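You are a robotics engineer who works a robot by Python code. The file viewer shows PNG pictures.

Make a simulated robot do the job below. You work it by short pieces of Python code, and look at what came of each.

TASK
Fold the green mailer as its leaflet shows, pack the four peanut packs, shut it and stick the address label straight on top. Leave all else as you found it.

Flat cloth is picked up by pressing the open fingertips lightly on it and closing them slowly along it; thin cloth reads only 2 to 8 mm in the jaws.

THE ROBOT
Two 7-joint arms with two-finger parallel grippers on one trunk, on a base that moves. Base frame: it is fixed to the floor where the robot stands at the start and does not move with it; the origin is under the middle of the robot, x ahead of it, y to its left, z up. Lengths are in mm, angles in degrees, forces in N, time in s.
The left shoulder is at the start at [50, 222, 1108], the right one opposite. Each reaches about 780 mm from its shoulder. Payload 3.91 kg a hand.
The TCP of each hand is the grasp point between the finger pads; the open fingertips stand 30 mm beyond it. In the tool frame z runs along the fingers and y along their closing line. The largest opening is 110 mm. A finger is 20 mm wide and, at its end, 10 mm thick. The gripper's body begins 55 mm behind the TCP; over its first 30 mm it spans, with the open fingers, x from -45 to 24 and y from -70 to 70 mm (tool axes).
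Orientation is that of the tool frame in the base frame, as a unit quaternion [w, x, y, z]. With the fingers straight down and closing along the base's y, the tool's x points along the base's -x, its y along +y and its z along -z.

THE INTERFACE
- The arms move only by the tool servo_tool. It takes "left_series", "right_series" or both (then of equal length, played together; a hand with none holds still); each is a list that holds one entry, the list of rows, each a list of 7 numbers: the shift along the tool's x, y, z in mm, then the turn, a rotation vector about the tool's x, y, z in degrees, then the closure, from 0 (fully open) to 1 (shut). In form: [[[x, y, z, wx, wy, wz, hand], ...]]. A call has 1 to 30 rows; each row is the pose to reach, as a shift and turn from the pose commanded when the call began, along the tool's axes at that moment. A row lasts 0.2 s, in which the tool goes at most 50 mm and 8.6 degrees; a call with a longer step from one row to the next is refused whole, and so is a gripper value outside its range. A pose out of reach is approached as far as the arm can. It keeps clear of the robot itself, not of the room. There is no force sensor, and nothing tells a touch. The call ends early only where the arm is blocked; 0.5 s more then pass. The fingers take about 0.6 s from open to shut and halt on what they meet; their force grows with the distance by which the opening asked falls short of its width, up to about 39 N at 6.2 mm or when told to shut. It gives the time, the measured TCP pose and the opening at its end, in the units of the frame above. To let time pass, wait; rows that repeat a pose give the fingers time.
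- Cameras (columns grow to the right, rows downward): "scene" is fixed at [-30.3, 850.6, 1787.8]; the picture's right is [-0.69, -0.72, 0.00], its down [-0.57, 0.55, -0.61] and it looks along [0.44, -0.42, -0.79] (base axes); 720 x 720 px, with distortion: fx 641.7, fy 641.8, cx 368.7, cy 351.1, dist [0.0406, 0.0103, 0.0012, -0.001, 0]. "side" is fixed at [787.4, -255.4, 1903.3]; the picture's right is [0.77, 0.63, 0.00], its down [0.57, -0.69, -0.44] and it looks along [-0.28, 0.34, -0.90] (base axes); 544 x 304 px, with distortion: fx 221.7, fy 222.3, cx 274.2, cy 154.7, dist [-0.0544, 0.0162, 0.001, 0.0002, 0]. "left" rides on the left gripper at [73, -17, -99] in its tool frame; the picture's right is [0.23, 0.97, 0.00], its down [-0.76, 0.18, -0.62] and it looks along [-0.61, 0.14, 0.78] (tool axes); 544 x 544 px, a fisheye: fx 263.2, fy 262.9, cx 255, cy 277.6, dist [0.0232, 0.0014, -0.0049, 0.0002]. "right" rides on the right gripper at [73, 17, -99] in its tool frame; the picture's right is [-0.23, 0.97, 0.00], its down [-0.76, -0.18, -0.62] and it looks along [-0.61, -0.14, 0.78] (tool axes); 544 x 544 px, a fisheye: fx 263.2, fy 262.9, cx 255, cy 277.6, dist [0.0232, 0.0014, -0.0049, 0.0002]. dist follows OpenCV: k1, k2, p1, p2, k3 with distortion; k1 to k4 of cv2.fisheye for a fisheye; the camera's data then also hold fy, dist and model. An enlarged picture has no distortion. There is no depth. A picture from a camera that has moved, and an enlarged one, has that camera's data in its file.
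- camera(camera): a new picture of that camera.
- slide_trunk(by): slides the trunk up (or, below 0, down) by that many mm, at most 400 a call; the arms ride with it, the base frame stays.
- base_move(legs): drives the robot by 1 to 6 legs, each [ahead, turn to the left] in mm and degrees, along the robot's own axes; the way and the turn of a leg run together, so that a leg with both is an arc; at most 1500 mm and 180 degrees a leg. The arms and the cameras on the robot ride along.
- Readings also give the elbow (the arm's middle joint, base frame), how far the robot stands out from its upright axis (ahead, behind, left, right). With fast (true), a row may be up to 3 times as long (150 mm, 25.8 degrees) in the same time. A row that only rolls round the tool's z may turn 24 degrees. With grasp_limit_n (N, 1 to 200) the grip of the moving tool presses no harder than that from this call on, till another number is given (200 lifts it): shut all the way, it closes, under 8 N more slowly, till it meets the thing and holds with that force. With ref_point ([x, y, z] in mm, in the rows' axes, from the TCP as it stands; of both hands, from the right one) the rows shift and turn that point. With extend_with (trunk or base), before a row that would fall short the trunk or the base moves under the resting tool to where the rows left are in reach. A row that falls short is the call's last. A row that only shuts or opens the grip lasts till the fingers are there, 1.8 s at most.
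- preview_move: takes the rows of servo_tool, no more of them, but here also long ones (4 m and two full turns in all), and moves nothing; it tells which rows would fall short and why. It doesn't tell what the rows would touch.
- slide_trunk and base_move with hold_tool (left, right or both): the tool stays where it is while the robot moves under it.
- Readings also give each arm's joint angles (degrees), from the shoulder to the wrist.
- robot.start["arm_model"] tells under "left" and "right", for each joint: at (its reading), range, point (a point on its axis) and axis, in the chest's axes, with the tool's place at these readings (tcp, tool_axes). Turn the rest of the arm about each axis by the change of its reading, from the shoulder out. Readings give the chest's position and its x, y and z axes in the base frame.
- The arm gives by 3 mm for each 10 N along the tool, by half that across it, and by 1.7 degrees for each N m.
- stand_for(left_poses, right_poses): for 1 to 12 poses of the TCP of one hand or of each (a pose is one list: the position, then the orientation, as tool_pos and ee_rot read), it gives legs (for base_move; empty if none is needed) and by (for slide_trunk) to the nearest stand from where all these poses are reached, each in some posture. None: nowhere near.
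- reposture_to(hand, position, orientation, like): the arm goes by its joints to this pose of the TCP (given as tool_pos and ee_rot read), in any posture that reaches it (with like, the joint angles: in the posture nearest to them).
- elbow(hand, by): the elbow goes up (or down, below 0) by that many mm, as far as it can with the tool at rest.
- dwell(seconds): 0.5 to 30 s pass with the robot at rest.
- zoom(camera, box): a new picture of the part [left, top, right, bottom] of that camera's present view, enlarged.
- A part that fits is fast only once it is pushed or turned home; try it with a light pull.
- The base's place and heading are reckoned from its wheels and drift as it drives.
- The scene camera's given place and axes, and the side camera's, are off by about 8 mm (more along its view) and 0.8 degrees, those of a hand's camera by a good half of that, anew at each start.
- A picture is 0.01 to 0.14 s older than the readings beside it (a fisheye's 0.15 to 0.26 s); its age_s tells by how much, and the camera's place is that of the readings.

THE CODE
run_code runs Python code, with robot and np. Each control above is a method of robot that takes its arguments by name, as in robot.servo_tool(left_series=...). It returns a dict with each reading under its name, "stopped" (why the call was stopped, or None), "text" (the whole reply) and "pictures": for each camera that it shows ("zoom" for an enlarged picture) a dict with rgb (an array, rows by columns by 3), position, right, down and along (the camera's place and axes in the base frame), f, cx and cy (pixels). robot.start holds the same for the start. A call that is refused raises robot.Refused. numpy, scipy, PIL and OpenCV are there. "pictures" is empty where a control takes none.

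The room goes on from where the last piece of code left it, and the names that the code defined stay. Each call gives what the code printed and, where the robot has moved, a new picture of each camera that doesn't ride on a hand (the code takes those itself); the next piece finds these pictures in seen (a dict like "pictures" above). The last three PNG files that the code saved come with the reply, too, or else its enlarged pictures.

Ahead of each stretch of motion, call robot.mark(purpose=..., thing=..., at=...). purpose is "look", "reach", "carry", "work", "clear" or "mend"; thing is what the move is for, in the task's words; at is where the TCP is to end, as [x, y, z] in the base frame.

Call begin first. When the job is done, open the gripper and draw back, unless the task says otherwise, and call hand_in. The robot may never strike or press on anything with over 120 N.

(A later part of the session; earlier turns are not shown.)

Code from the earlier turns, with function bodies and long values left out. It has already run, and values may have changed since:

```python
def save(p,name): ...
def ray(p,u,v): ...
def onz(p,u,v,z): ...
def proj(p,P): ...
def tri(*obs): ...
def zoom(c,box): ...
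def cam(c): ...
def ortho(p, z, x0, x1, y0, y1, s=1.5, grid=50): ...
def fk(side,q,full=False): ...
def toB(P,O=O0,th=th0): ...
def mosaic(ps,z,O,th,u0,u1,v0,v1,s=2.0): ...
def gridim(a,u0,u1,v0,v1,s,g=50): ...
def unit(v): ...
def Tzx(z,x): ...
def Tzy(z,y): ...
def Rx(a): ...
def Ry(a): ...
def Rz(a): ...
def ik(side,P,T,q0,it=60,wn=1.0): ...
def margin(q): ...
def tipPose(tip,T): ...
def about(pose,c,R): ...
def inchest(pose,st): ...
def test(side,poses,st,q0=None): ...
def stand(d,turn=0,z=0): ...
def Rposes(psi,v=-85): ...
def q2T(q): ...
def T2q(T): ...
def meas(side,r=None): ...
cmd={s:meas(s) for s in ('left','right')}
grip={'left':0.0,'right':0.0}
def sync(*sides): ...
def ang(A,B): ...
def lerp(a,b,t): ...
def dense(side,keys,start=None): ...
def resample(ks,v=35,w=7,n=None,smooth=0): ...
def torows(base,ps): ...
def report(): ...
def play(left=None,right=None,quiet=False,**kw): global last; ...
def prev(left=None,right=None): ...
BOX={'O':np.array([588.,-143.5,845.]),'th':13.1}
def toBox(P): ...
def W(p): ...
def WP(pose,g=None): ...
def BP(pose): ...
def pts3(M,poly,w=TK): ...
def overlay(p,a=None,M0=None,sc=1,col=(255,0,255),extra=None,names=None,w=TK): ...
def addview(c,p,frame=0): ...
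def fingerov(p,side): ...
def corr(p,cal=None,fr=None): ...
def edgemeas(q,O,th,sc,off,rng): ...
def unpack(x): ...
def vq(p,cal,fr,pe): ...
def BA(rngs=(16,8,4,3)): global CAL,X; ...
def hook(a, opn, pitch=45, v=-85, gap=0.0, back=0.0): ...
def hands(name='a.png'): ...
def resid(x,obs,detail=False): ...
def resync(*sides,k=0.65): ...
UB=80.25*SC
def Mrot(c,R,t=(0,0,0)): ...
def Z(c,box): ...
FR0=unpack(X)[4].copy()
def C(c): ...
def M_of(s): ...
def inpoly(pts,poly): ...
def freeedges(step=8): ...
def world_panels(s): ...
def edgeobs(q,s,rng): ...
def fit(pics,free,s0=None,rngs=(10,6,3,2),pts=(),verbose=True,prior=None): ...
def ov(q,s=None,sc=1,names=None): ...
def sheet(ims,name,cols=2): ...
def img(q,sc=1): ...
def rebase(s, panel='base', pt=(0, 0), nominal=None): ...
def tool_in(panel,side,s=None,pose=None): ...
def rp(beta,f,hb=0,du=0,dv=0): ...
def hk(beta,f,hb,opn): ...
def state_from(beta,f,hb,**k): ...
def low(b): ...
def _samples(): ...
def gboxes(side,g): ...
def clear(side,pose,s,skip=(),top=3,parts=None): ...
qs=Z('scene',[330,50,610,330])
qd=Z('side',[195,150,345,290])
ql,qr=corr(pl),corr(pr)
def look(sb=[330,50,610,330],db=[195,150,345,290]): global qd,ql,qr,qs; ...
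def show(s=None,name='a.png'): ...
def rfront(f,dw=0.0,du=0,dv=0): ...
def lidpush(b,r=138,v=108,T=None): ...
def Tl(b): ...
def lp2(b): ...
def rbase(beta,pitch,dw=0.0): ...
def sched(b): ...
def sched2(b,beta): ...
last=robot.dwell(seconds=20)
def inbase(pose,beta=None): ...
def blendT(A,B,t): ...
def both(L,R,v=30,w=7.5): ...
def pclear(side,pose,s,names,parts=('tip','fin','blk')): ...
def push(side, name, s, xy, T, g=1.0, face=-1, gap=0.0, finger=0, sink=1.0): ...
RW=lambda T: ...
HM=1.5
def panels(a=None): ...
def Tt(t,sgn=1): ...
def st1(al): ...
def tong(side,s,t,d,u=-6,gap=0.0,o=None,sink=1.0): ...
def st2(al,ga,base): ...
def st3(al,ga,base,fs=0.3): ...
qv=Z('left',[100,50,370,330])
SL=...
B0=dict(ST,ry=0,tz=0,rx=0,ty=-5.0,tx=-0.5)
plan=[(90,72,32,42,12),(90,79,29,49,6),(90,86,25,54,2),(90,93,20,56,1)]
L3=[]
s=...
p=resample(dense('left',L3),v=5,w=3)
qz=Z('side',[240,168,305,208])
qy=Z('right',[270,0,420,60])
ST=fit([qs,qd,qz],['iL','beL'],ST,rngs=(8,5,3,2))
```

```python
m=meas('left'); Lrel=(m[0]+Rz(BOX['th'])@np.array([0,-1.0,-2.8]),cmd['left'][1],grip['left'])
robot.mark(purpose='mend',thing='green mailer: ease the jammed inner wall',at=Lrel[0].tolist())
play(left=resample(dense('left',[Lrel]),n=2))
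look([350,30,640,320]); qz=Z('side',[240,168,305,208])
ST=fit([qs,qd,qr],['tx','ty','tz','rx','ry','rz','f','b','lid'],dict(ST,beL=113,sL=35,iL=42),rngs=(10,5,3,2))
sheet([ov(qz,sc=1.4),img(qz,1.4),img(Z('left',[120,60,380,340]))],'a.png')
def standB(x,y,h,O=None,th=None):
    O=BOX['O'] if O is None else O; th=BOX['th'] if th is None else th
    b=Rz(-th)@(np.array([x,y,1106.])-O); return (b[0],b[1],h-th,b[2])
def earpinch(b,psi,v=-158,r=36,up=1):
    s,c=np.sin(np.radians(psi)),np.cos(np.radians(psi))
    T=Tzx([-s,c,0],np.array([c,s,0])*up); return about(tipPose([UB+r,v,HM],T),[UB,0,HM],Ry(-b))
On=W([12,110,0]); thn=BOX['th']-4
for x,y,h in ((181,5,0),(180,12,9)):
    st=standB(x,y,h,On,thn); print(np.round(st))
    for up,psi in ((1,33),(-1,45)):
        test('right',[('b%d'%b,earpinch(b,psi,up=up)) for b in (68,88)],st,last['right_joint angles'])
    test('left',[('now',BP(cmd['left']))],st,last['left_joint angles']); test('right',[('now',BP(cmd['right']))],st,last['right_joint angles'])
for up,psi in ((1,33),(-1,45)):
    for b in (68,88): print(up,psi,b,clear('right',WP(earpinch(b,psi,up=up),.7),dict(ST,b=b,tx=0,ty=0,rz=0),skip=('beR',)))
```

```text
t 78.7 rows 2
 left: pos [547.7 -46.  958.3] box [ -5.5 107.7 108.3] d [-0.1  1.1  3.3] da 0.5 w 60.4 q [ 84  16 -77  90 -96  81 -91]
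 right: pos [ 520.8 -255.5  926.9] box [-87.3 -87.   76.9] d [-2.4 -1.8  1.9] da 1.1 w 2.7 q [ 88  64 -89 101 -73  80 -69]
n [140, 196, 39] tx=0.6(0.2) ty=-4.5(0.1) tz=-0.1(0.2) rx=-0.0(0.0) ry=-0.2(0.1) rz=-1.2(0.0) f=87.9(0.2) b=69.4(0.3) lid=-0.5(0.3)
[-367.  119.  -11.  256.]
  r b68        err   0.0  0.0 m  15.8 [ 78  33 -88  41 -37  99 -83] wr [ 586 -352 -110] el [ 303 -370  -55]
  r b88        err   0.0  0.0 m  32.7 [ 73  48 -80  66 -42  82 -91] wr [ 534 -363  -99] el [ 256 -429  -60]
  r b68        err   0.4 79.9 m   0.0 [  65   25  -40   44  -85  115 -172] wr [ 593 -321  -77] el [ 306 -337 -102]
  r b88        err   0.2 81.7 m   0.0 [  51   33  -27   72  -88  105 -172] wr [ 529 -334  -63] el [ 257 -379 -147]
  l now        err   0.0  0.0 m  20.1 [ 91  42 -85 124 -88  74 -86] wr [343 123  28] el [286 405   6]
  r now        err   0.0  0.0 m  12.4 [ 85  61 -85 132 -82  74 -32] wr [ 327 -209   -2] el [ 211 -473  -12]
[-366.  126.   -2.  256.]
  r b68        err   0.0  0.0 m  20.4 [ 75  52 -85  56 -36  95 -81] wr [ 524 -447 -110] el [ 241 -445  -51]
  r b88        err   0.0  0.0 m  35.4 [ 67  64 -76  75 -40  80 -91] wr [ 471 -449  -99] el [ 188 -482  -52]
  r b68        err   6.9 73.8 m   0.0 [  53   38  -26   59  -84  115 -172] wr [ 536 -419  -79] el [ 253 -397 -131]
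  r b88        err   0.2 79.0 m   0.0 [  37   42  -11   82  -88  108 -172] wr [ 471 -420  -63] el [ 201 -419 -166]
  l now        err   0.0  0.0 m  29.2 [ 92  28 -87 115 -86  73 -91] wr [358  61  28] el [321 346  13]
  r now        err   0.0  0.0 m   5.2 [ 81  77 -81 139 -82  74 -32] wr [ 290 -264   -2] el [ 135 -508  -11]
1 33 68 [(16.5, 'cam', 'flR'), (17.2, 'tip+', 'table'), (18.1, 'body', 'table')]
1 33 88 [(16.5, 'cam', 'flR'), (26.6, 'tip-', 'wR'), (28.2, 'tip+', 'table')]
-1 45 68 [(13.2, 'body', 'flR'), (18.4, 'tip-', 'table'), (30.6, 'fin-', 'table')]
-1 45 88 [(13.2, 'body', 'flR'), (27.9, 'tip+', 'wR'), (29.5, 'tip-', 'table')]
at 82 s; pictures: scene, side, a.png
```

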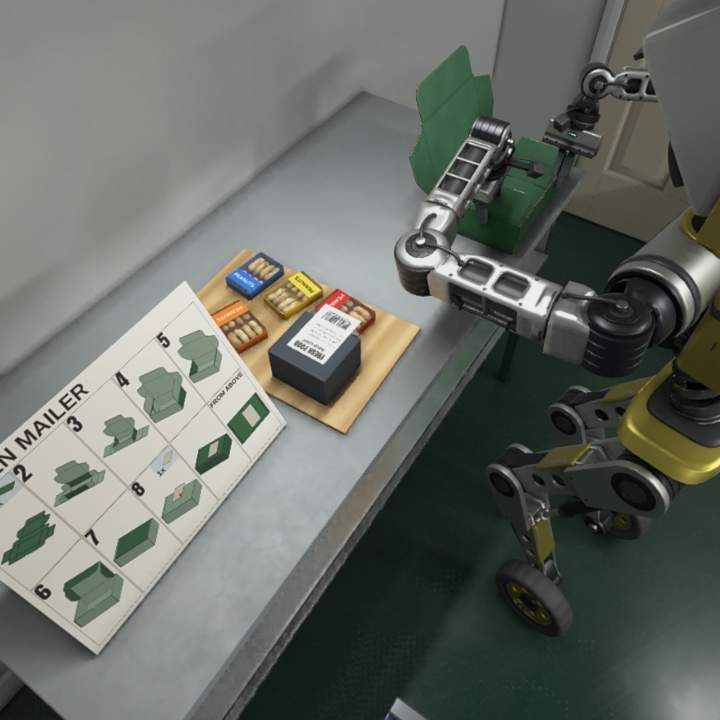

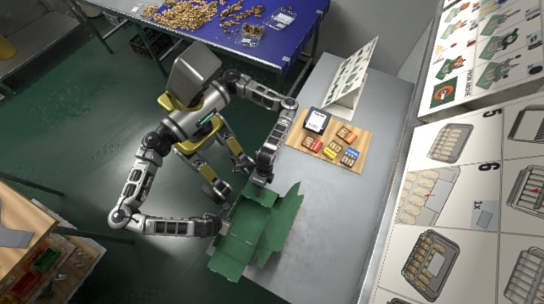

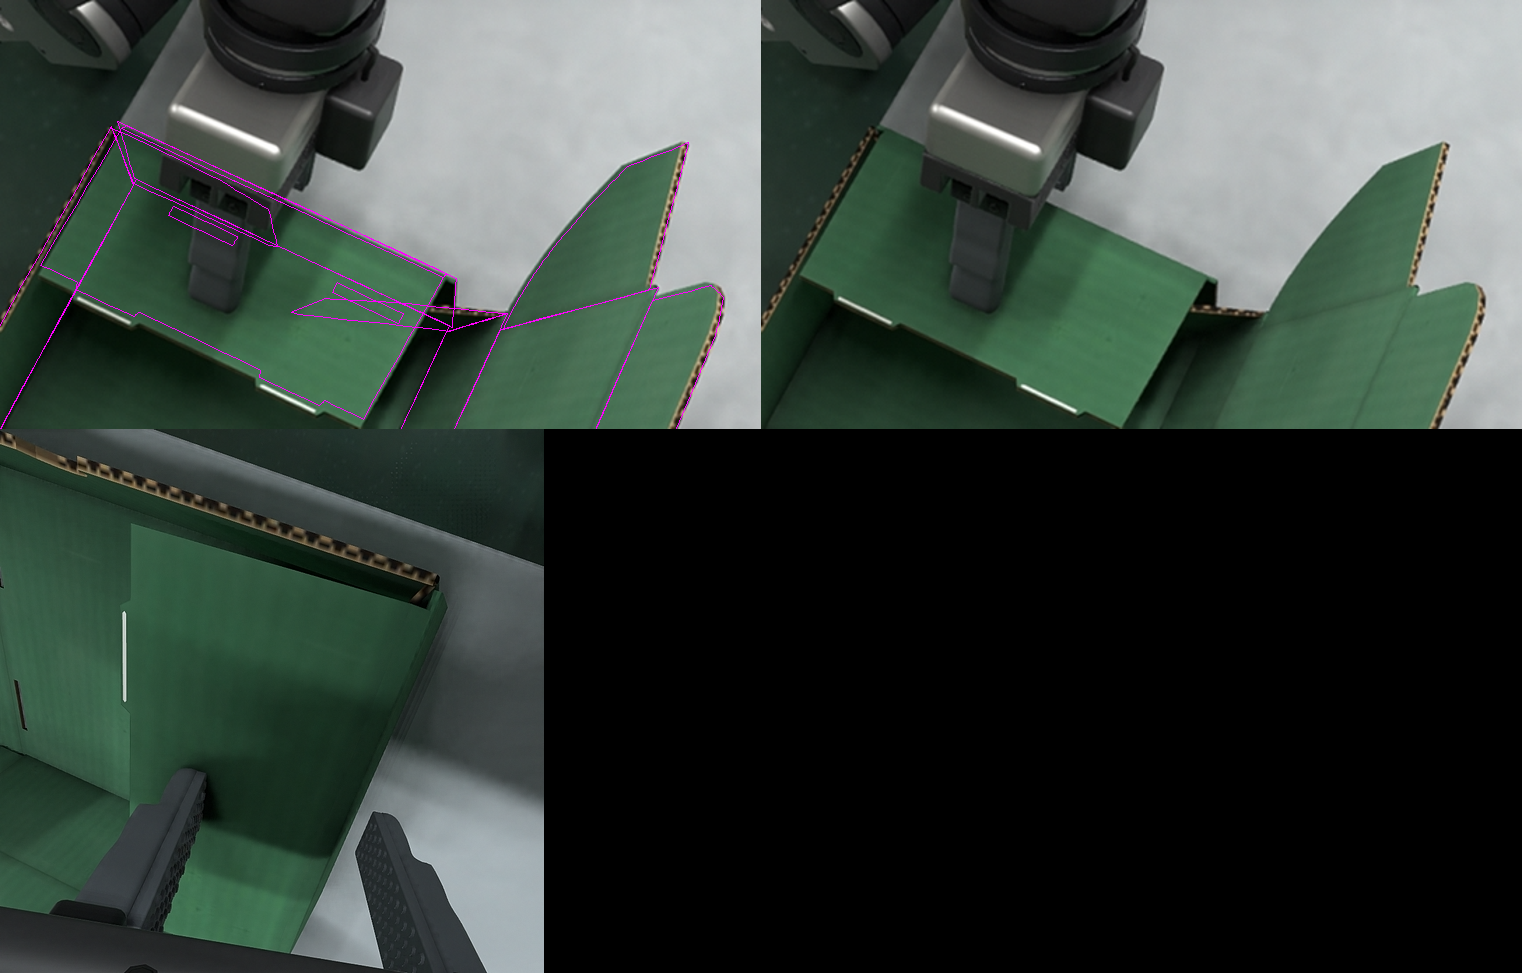

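```python
def moved(pose,du,dv,dth,dw=0):
    p=about(BP(pose),[0,0,0],Rz(dth)); return WP((p[0]+[du,dv,dw],p[1]),pose[2] if len(pose)>2 else None)
Lc=(*cmd['left'],grip['left']); Rc=(*cmd['right'],1.0)
fr=[0.06,.18,.34,.5,.66,.82,.94,1]
Lm=[moved(Lc,14*t,110*t,-2*t) for t in fr]; Rm=[moved(Rc,14*t,110*t,-2*t,0.8*min(1,t*5)) for t in fr]
prev(left=Lm,right=Rm)
robot.mark(purpose='carry',thing='green mailer: slide it in front of the robot',at=Rm[-1][0].tolist())
play(left=Lm,right=Rm)
BOX['O']=W([14,110,0]); BOX['th']-=2
look([310,50,610,340],[215,130,355,260])
ST=fit([qs,qd,qr],['tx','ty','tz','rx','ry','rz','f','b','lid'],ST,rngs=(12,6,3,2)); report(); show()
```

```text
8 rows: every row is in reach
t 83.6 rows 8
 left: pos [536.4  63.4 959.1] box [ 12.8 216.2 109.1] d [ 0.5 -0.6  4.1] da 0.7 w 60.8 q [ 81  36 -74 104 -91  82 -99]
 right: pos [ 503.  -144.2  926.2] box [-74.8  25.   76.2] d [-0.9 -2.8  0.4] da 0.9 w 2.4 q [ 90  52 -90 109 -77  74 -47]
n [157, 201, 42] tx=-0.2(0.1) ty=-5.2(0.1) tz=0.2(0.2) rx=0.0(0.0) ry=-0.1(0.1) rz=-1.2(0.0) f=88.3(0.2) b=70.0(0.2) lid=-0.3(0.3)
 left: pos [536.4  63.4 959.1] box [ -4.9 106.1 109.1] d [ 0.5 -0.5  4.1] da 0.7 w 60.8 q [ 81  36 -74 104 -91  82 -99]
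 right: pos [ 503.  -144.2  926.2] box [-85.8 -88.   76.2] d [-0.8 -2.9  0.4] da 0.9 w 2.4 q [ 90  52 -90 109 -77  74 -47]
at 84 s; pictures: scene, side, a.png
```

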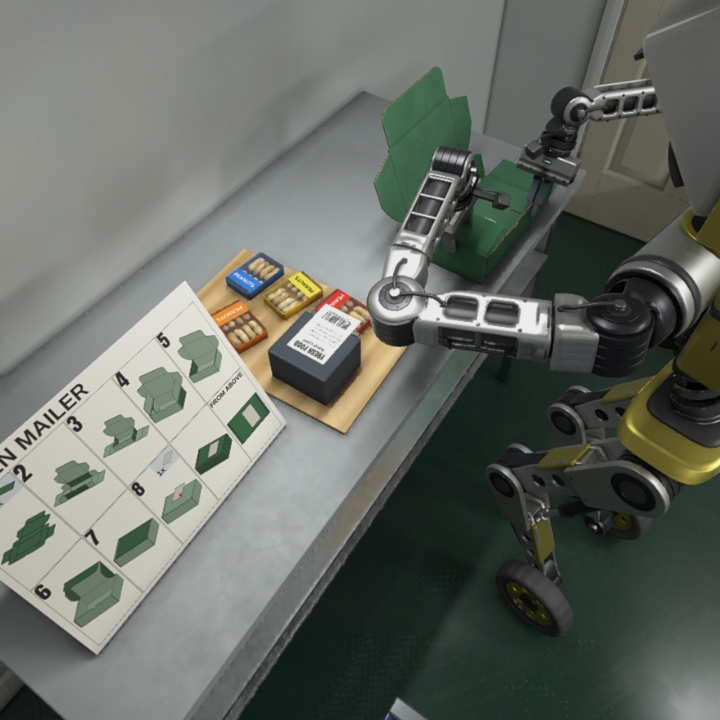

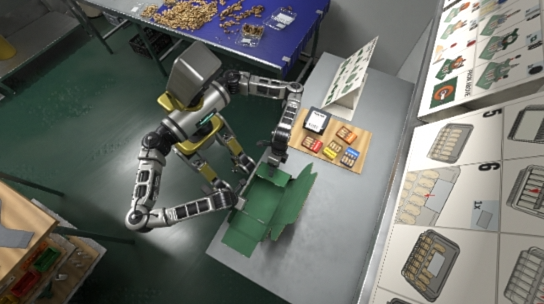

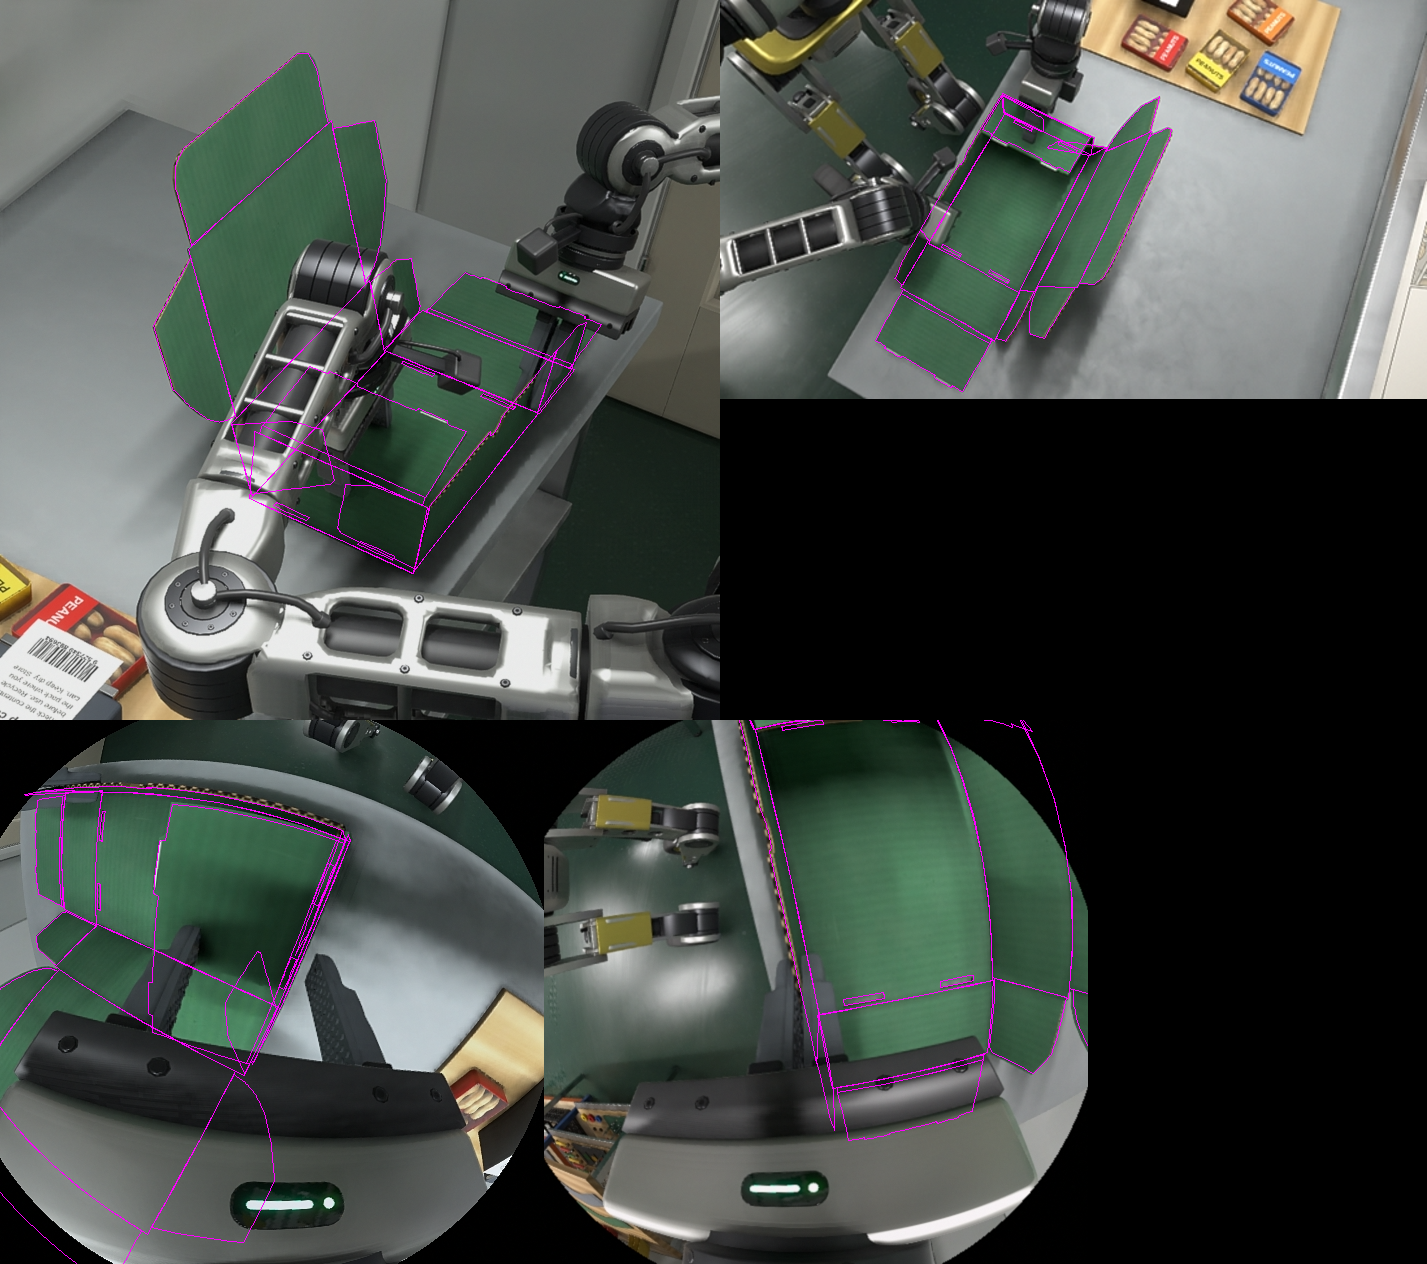

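```python
robot.mark(purpose='reach',thing='green mailer: back wall',at=cmd['right'][0].tolist())
before={s:meas(s) for s in cmd}
last=robot.base_move(legs=[[90,0]],hold_tool='both'); print(last['text']); report()
look([310,50,610,340],[215,130,355,260])
ST=fit([qs,qd],['tx','ty','tz','rx','ry','rz','f','b','lid'],ST,rngs=(12,6,3,2))
SR=fit([qr,Z('right',[280,150,460,350]),Z('right',[170,0,420,120])],['tx','ty','tz','rz'],ST,rngs=(8,6,3,2))
SL=fit([ql,Z('left',[20,60,380,340])],['tx','ty','tz','iL'],ST,rngs=(8,6,3,2)); show()
```

```text
time_s: 85.9
left_tool_pos: [534.6, 63.8, 957.9]
left_ee_rot: [0.02, -0.119, 0.977, -0.176]
left_grip_width: 60.9
left_joint angles: [81.5, 41.6, -75.2, 125.2, -92.2, 80.8, -83.6]
left_elbow: [466.5, 406.5, 1080.3]
right_tool_pos: [501.5, -141.6, 926.3]
right_ee_rot: [-0.13, 0.614, 0.769, 0.12]
right_grip_width: 2.4
right_joint angles: [90.3, 60.7, -91.5, 130.6, -80.5, 71.3, -34.6]
right_elbow: [393.1, -472.3, 1110.7]
trunk travel left (down, up): [-352.0, 131.0]
robot x, y, heading: [180.3, 0.9, 0.1]
stands out: [396.0, 293.0, 470.0, 530.0]
chest position: [181.2, 1.2, 1109.6]
chest axes: [[1.0, 0.0024, 0.0006], [-0.0024, 1.0, 0.0], [-0.0006, 0.0, 1.0]]
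 left: pos [534.6  63.8 957.9] box [ -6.6 106.9 107.9] d [-1.1  0.3  2.9] da 0.6 w 60.9 q [ 82  42 -75 125 -92  81 -84]
 right: pos [ 501.5 -141.6  926.3] box [-86.6 -85.1  76.3] d [-1.7  0.   0.5] da 1.0 w 2.4 q [ 90  61 -92 131 -80  71 -35]
n [169, 200] tx=-0.9(0.1) ty=-3.4(0.1) tz=0.1(0.2) rx=0.1(0.1) ry=-0.2(0.1) rz=-1.3(0.0) f=88.3(0.2) b=70.5(0.2) lid=-0.4(0.3)
n [43, 36, 65] tx=-2.8(0.1) ty=-5.2(0.1) tz=0.4(0.1) rz=-1.4(0.1)
n [65, 80] tx=-2.6(0.1) ty=-3.8(0.3) tz=0.2(0.1) iL=48.6(0.6)
at 86 s; pictures: scene, side, a.png
```

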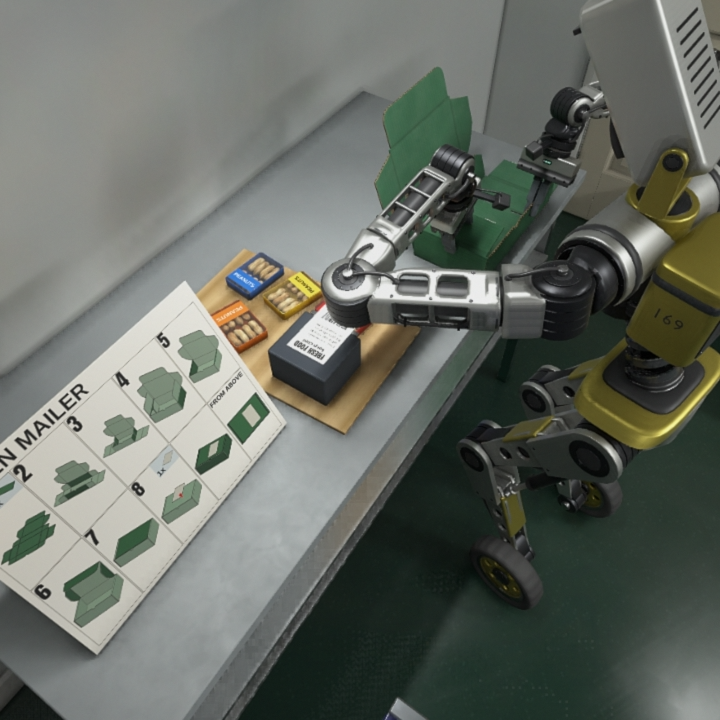

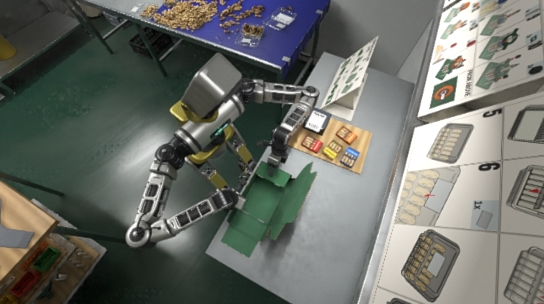

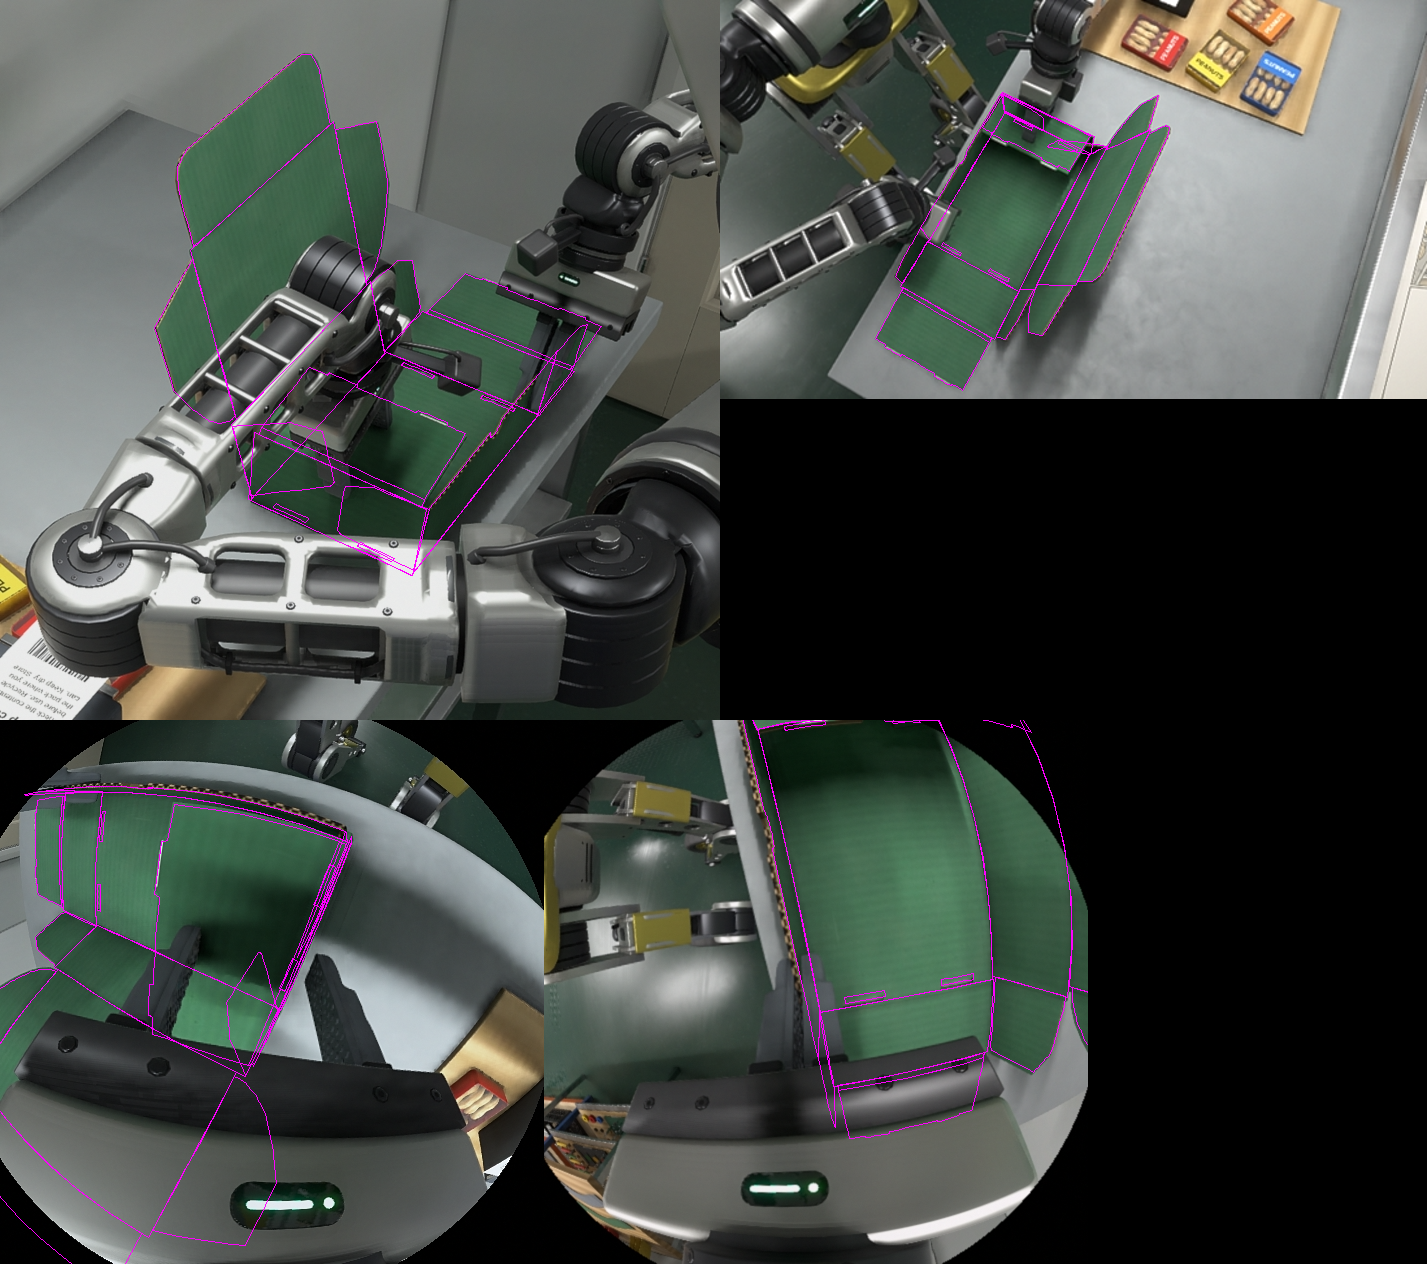

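```python
FR0[:2]+=(Rz(BOX['th'])@np.array([-1.5,-1,0]))[:2]
SL0=dict(SL); ST=rebase(dict(SR,iL=48.6)); print(BOX); report()
EP=earpinch(70.5,33,v=-160,r=36)
EPpre=(EP[0]-62*EP[1][:,2],EP[1])
Rn=BP(cmd['right']); g50=1-52/110
keys=[WP((Rn[0]+[-3,-16,52],Rn[1]),g50),WP(tipPose([-20,-190,112],blendT(Rn[1],EP[1],.5)),g50),WP((EPpre[0]+[-22,-14,12],EP[1]),g50),WP(EPpre,g50)]
p0=[WP((Rn[0]+[-3,0,0],Rn[1]),1-20/110),WP((Rn[0]+[-6,0,1],Rn[1]),1-38/110),WP((Rn[0]+[-7,-2,6],Rn[1]),g50)]
p1=resample(dense('right',keys,start=p0[-1]),v=32,smooth=1)
for p in p0+p1: print(toBox(p[0]+30*p[1][:,2]),clear('right',p,dict(ST,f=76),top=2))
r=prev(right=p0+p1+[WP(EP,1),WP(earpinch(88,33,v=-160,r=36),1)])
```

```text
{'O': array([564.4, -44.3, 850. ]), 'th': np.float64(12.111897972611645)}
 left: pos [534.6  63.8 957.9] box [ -6.4 112.  107.9] d [-1.2  0.2  2.9] da 0.6 w 60.9 q [ 82  42 -75 125 -92  81 -84]
 right: pos [ 501.5 -141.6  926.3] box [-81.9 -81.9  76.3] d [-1.7 -0.   0.5] da 1.0 w 2.4 q [ 90  61 -92 131 -80  71 -35]
[-82.9 -71.6  47.6] [(-6.3, 'fin-', 'front'), (-4.1, 'tip-', 'front')]
[-85.9 -71.6  48.6] [(5.6, 'fin-', 'front'), (6.4, 'tip-', 'front')]
[-86.9 -73.6  53.6] [(13.5, 'fin-', 'front'), (13.8, 'tip-', 'front')]
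[-84.3 -82.7  83.3] [(11.6, 'tip-', 'front'), (26.9, 'fin-', 'front')]
[ -72.5 -104.    97.8] [(18.2, 'tip-', 'front'), (21.1, 'tip-', 'feR')]
[ -58.  -128.2  104.1] [(28.5, 'tip-', 'feR'), (30.2, 'tip-', 'front')]
[ -42.9 -152.9  107.1] [(38.1, 'tip-', 'feR'), (49.8, 'tip-', 'front')]
[ -23.9 -174.3  107. ] [(51.6, 'tip-', 'feR'), (67.4, 'fin-', 'feR')]
[  -1.8 -193.   104.4] [(70.6, 'tip-', 'feR'), (73.6, 'tip+', 'beR')]
[  23.4 -205.3   97.5] [(50.8, 'tip+', 'beR'), (59.8, 'fin+', 'beR')]
[  49.9 -214.8   88.9] [(31.9, 'tip+', 'beR'), (49.4, 'fin+', 'beR')]
[  77.5 -220.9   79.3] [(28.6, 'tip+', 'beR'), (50.6, 'fin+', 'beR')]
[ 102.7 -212.    67.3] [(31.5, 'tip-', 'beR'), (32.1, 'tip+', 'beR')]
15 rows: every row is in reach
at 86 s; pictures: scene, side
```

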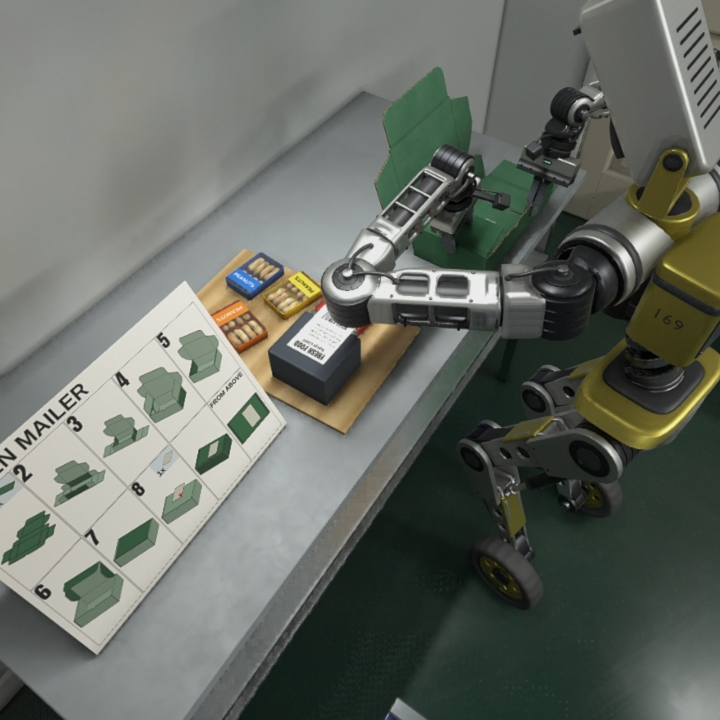

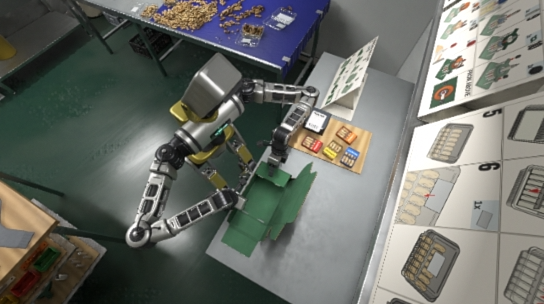

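```python
robot.mark(purpose='clear',thing='green mailer: front wall',at=p0[-1][0].tolist())
play(right=[WP(Rn,1-14/110)]+p0)
look([310,50,610,340],[215,130,355,260])
ST=fit([qs,qd,qr],['tx','ty','rz','f','b'],dict(ST,f=77),rngs=(12,6,3,2)); show()
print(clear('right',(*meas('right'),grip['right']),ST))
```

```text
t 87.3 rows 4
 left: pos [535.2  63.7 956.3] box [ -5.8 111.7 106.3] d [-0.6  0.   1.3] da 0.7 w 61.0 q [ 81  42 -75 125 -92  81 -83]
 right: pos [ 494.3 -144.4  930.9] box [-89.5 -83.2  80.9] d [-2.3  0.7 -0.9] da 0.2 w 52.3 q [ 91  62 -91 132 -80  72 -35]
n [143, 201, 48] tx=1.7(0.1) ty=0.9(0.1) rz=0.8(0.0) f=79.8(0.2) b=71.1(0.0)
[(20.8, 'tip+', 'front'), (23.6, 'fin-', 'front'), (23.8, 'tip-', 'front')]
at 87 s; pictures: scene, side, a.png
```

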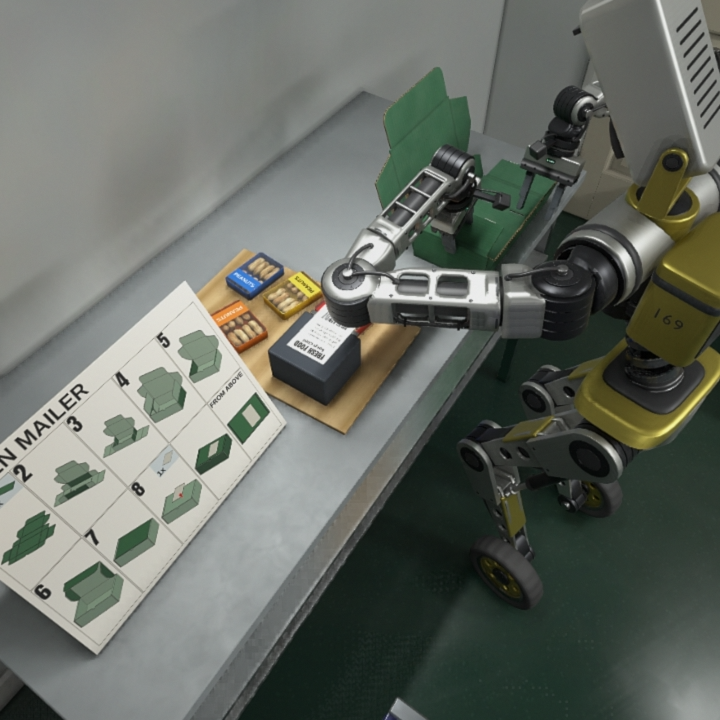

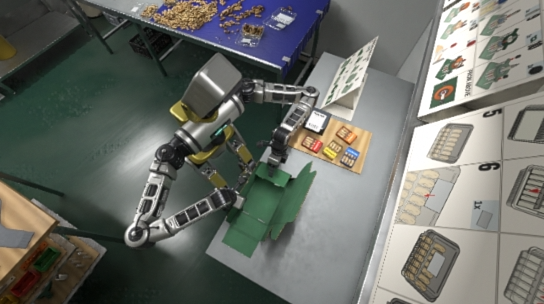

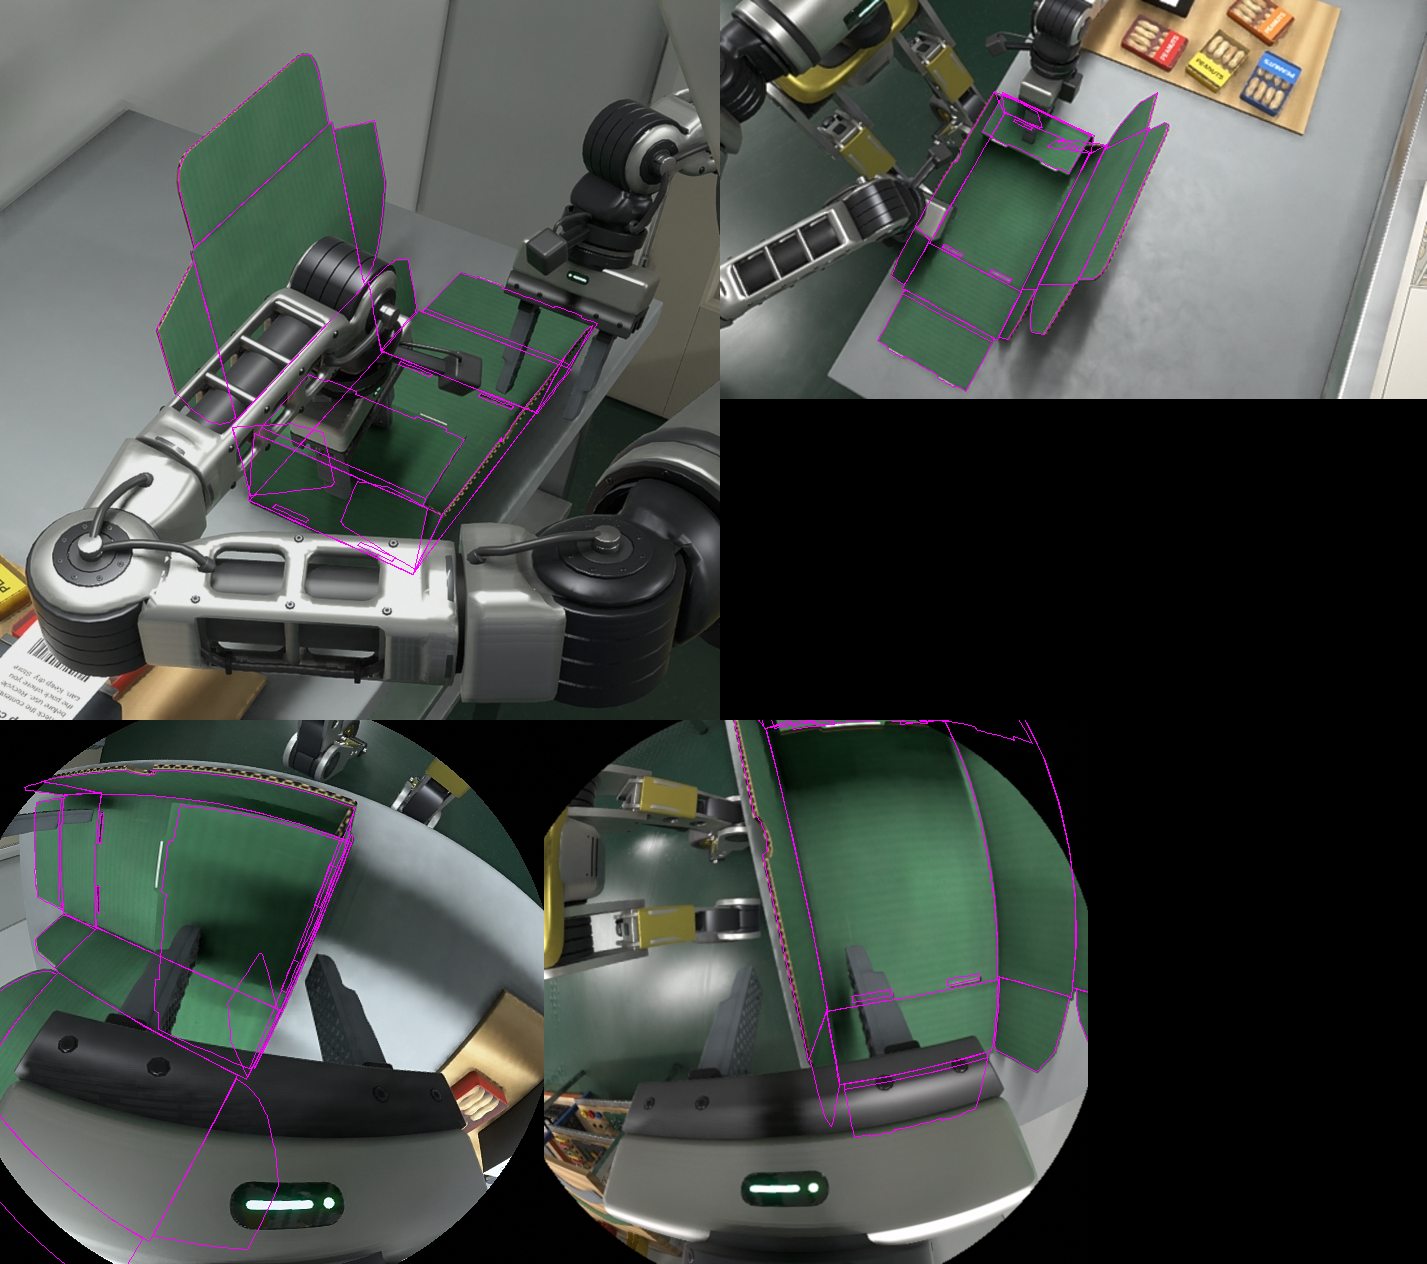

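```python
resync('right')
robot.mark(purpose='reach',thing='green mailer: right back ear',at=p1[-1][0].tolist())
play(right=p1)
look([310,50,640,340],[215,130,355,260])
ST=fit([qs,qd],['tx','ty','rz','f','b'],ST,rngs=(6,3,2))
SR=fit([qr,Z('right',[150,60,400,320])],['tx','ty','tz','b'],ST,rngs=(8,6,3,2),prior=dict(b=.5)); show(SR)
```

```text
t 91.0 rows 10
 left: pos [535.2  63.7 956.1] box [ -5.8 111.7 106.1] d [-0.6  0.   1.1] da 0.6 w 61.0 q [ 82  42 -76 125 -92  81 -83]
 right: pos [ 716.7 -252.5  932.8] box [ 105.3 -235.5   82.8] d [-2.9  1.6  0.1] da 0.4 w 52.3 q [  83   23 -106   10  -24  115  -97]
n [147, 201] tx=1.6(0.1) ty=1.0(0.1) rz=0.8(0.0) f=78.9(0.2) b=71.2(0.0)
n [98, 53] tx=0.0(0.2) ty=1.4(0.2) tz=0.5(0.2) b=71.1(0.1)
at 91 s; pictures: scene, side, a.png
```

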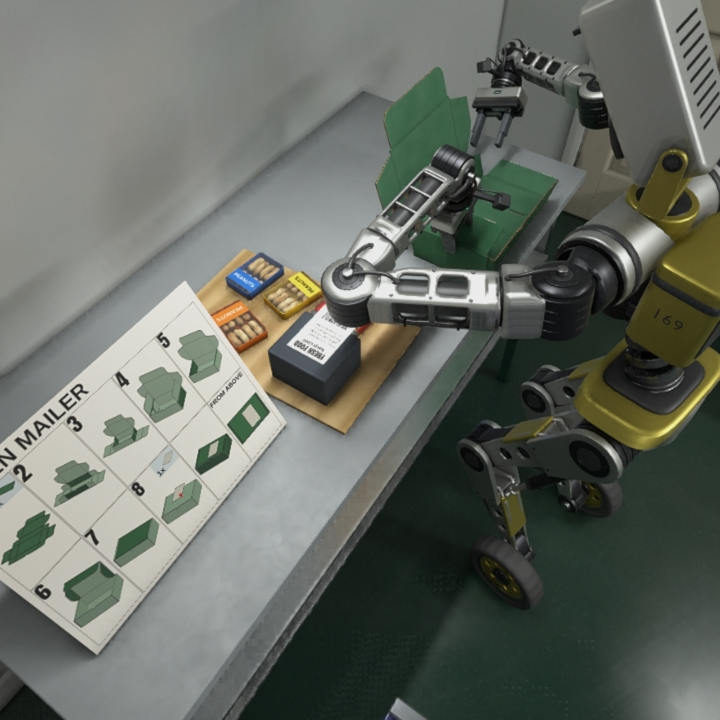

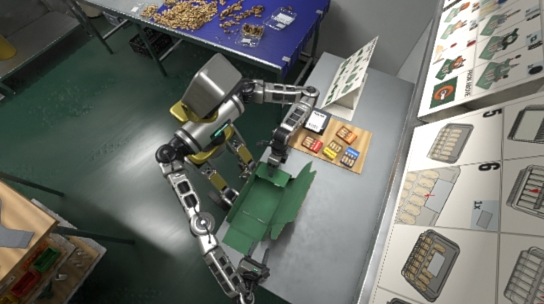

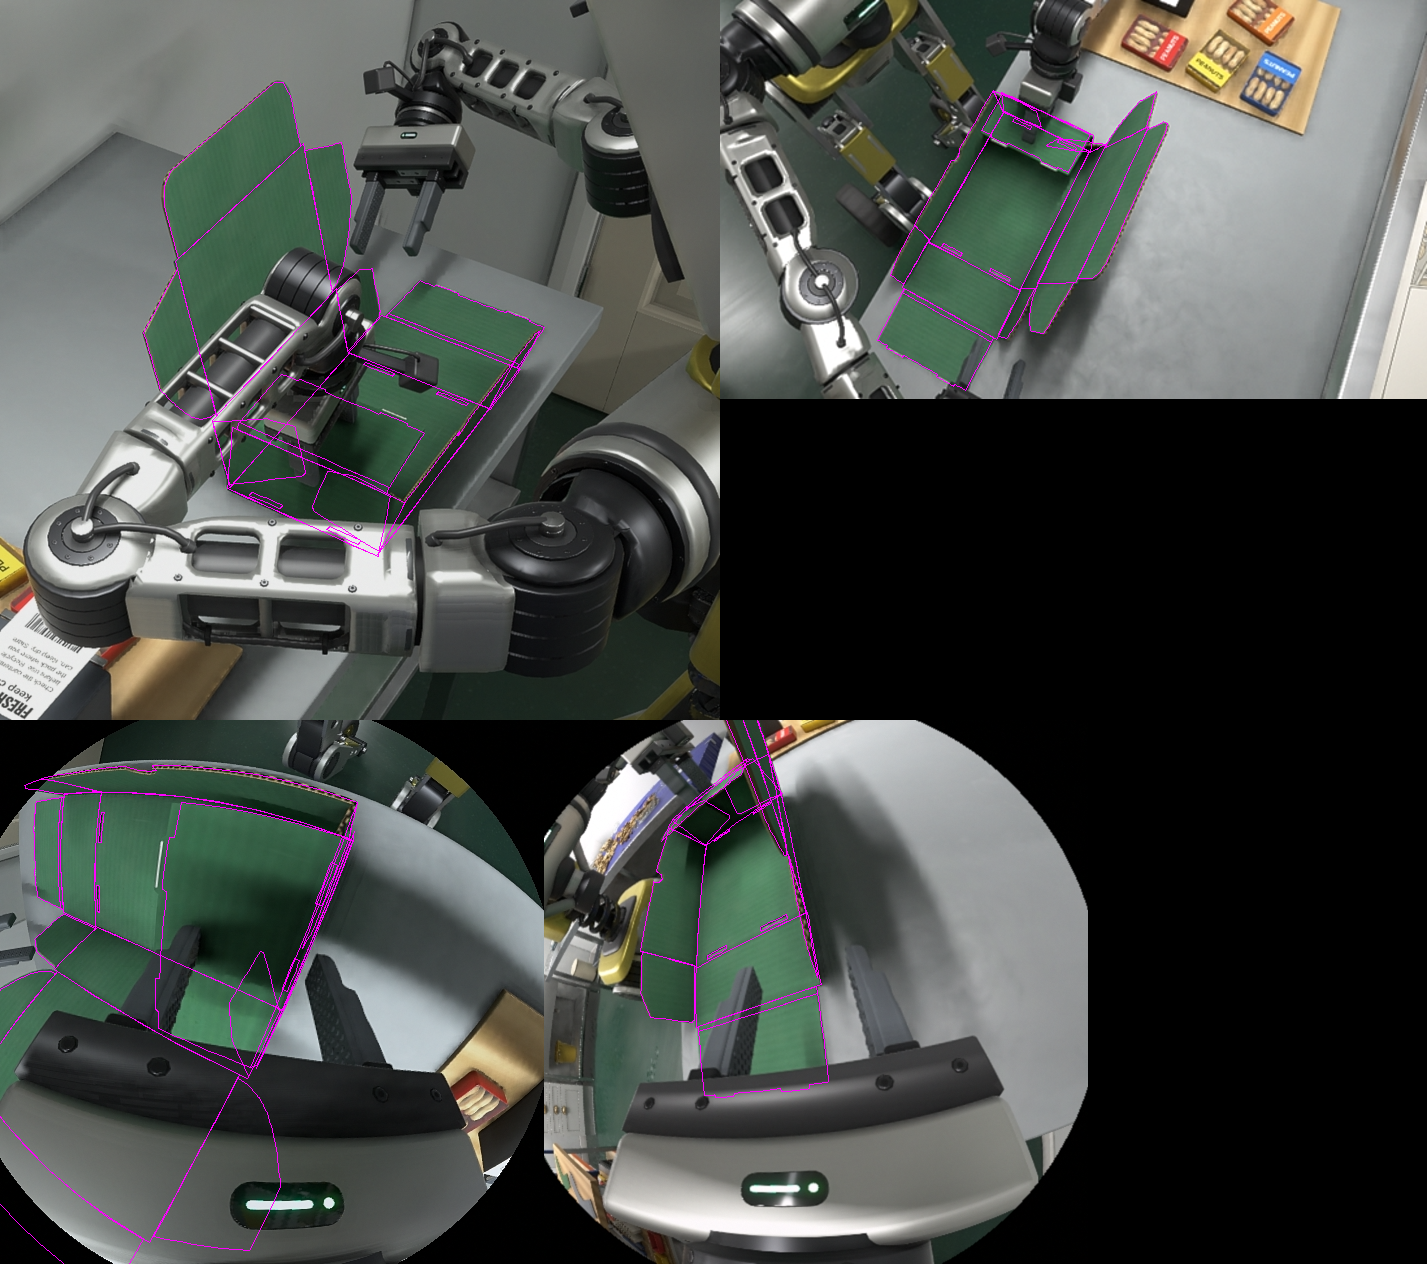

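```python
ST=rebase(dict(SR)); report()
EP=earpinch(71.1,33,v=-158,r=36)
robot.mark(purpose='reach',thing='green mailer: right back ear',at=W(EP[0]).tolist())
play(right=resample(dense('right',[WP(EP,1-30/110)]),n=4))
qr=C('right'); qr2=Z('right',[160,40,330,300])
SR=fit([qr,qr2],['tx','ty','tz'],ST,rngs=(6,3,2)); print(tool_in('beR','right',SR))
sheet([ov(qr,SR),img(Z('right',[110,30,260,150]))],'a.png')
```

```text
left: pos [535.2  63.7 956.1] box [ -4.4 110.4 106.1] d [-0.6  0.   1.1] da 0.6 w 61.0 q [ 82  42 -76 125 -92  81 -83]
 right: pos [ 716.7 -252.5  932.8] box [ 102.  -238.4   82.8] d [-2.8  1.7  0.1] da 0.4 w 52.3 q [  83   23 -106   10  -24  115  -97]
t 92.1 rows 4
 left: pos [535.2  63.7 956.1] box [ -4.4 110.4 106.1] d [-0.6  0.   1.1] da 0.7 w 61.0 q [ 82  42 -76 125 -92  81 -83]
 right: pos [ 697.6 -198.5  900.2] box [  95.4 -181.5   50.2] d [-0.9  1.7 -0.8] da 0.5 w 29.8 q [  84   33 -105   42  -24   96  -90]
n [46, 39] tx=0.0(0.2) ty=5.5(0.2) tz=-2.3(0.2)
(array([ 132.7, -186.9,    2.7]), array([[ 0.8, -0. , -0.5],
       [ 0.5, -0. ,  0.8],
       [-0. , -1. ,  0. ]]))
at 92 s; pictures: scene, side, a.png
```

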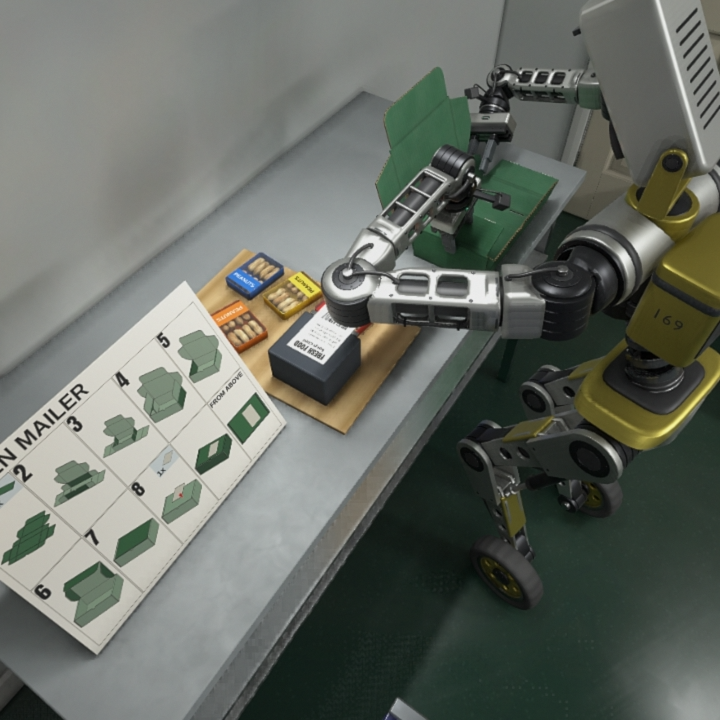

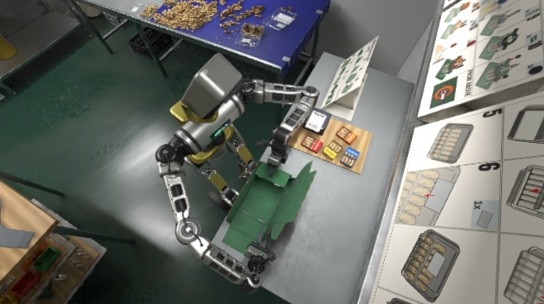

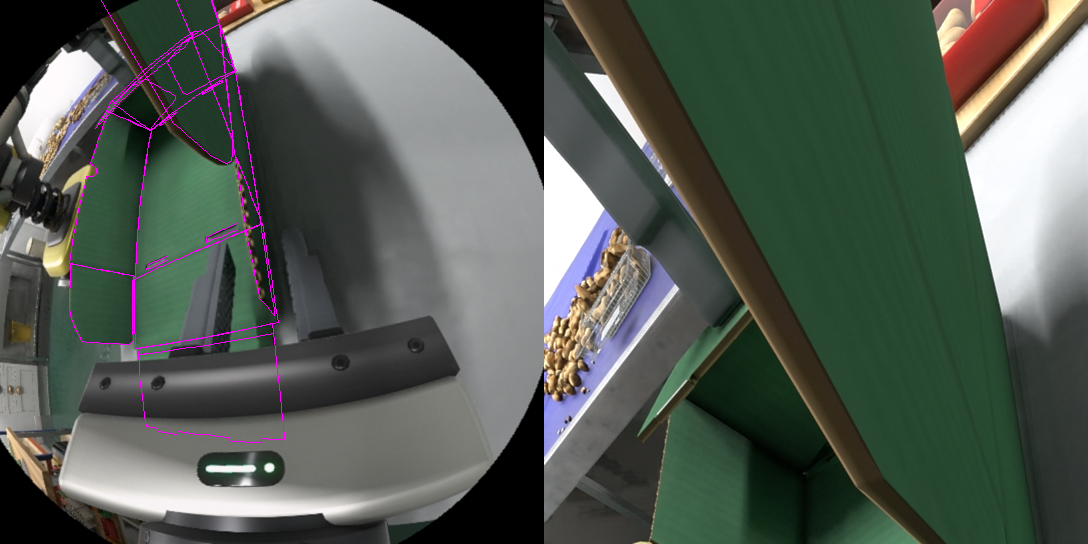

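```python
Eh=BP(cmd['right']); Eh=(Eh[0]+[0.8,0,0],Eh[1]); BH=71.1
def rback(b,g=1.0): return WP(about(Eh,[UB,0,HM-1.2],Ry(-(b-BH))),g)
robot.mark(purpose='work',thing='green mailer: stand the back wall upright',at=rback(88)[0].tolist())
play(right=[rback(BH),rback(BH)]+[rback(b) for b in (73,76,80,84,87,88.5)])
look([310,50,640,340],[215,130,355,260]); qz=Z('side',[250,145,315,190])
ST=fit([qs,qd],['tx','ty','rz','f','b','lid'],dict(ST,b=87),rngs=(12,6,3,2))
sheet([ov(qs),ov(qz,dict(ST,beL=90),sc=1.4),ov(ql),img(qz,1.4)],'a.png')
```

```text
t 94.6 rows 8
 left: pos [533.2  64.5 954.6] box [ -6.1 111.6 104.6] d [-2.4  1.3 -0.4] da 0.5 w 60.8 q [ 82  42 -76 125 -92  81 -83]
 right: pos [ 682.1 -203.8  903.6] box [  79.2 -183.2   53.6] d [-2.  -0.  -0.4] da 0.5 w 2.2 q [  84   46 -101   64  -28   79  -99]
n [131, 109] tx=0.8(0.2) ty=-0.9(0.1) rz=0.1(0.0) f=79.3(0.2) b=87.6(0.3) lid=0.1(0.4)
at 95 s; pictures: scene, side, a.png
```

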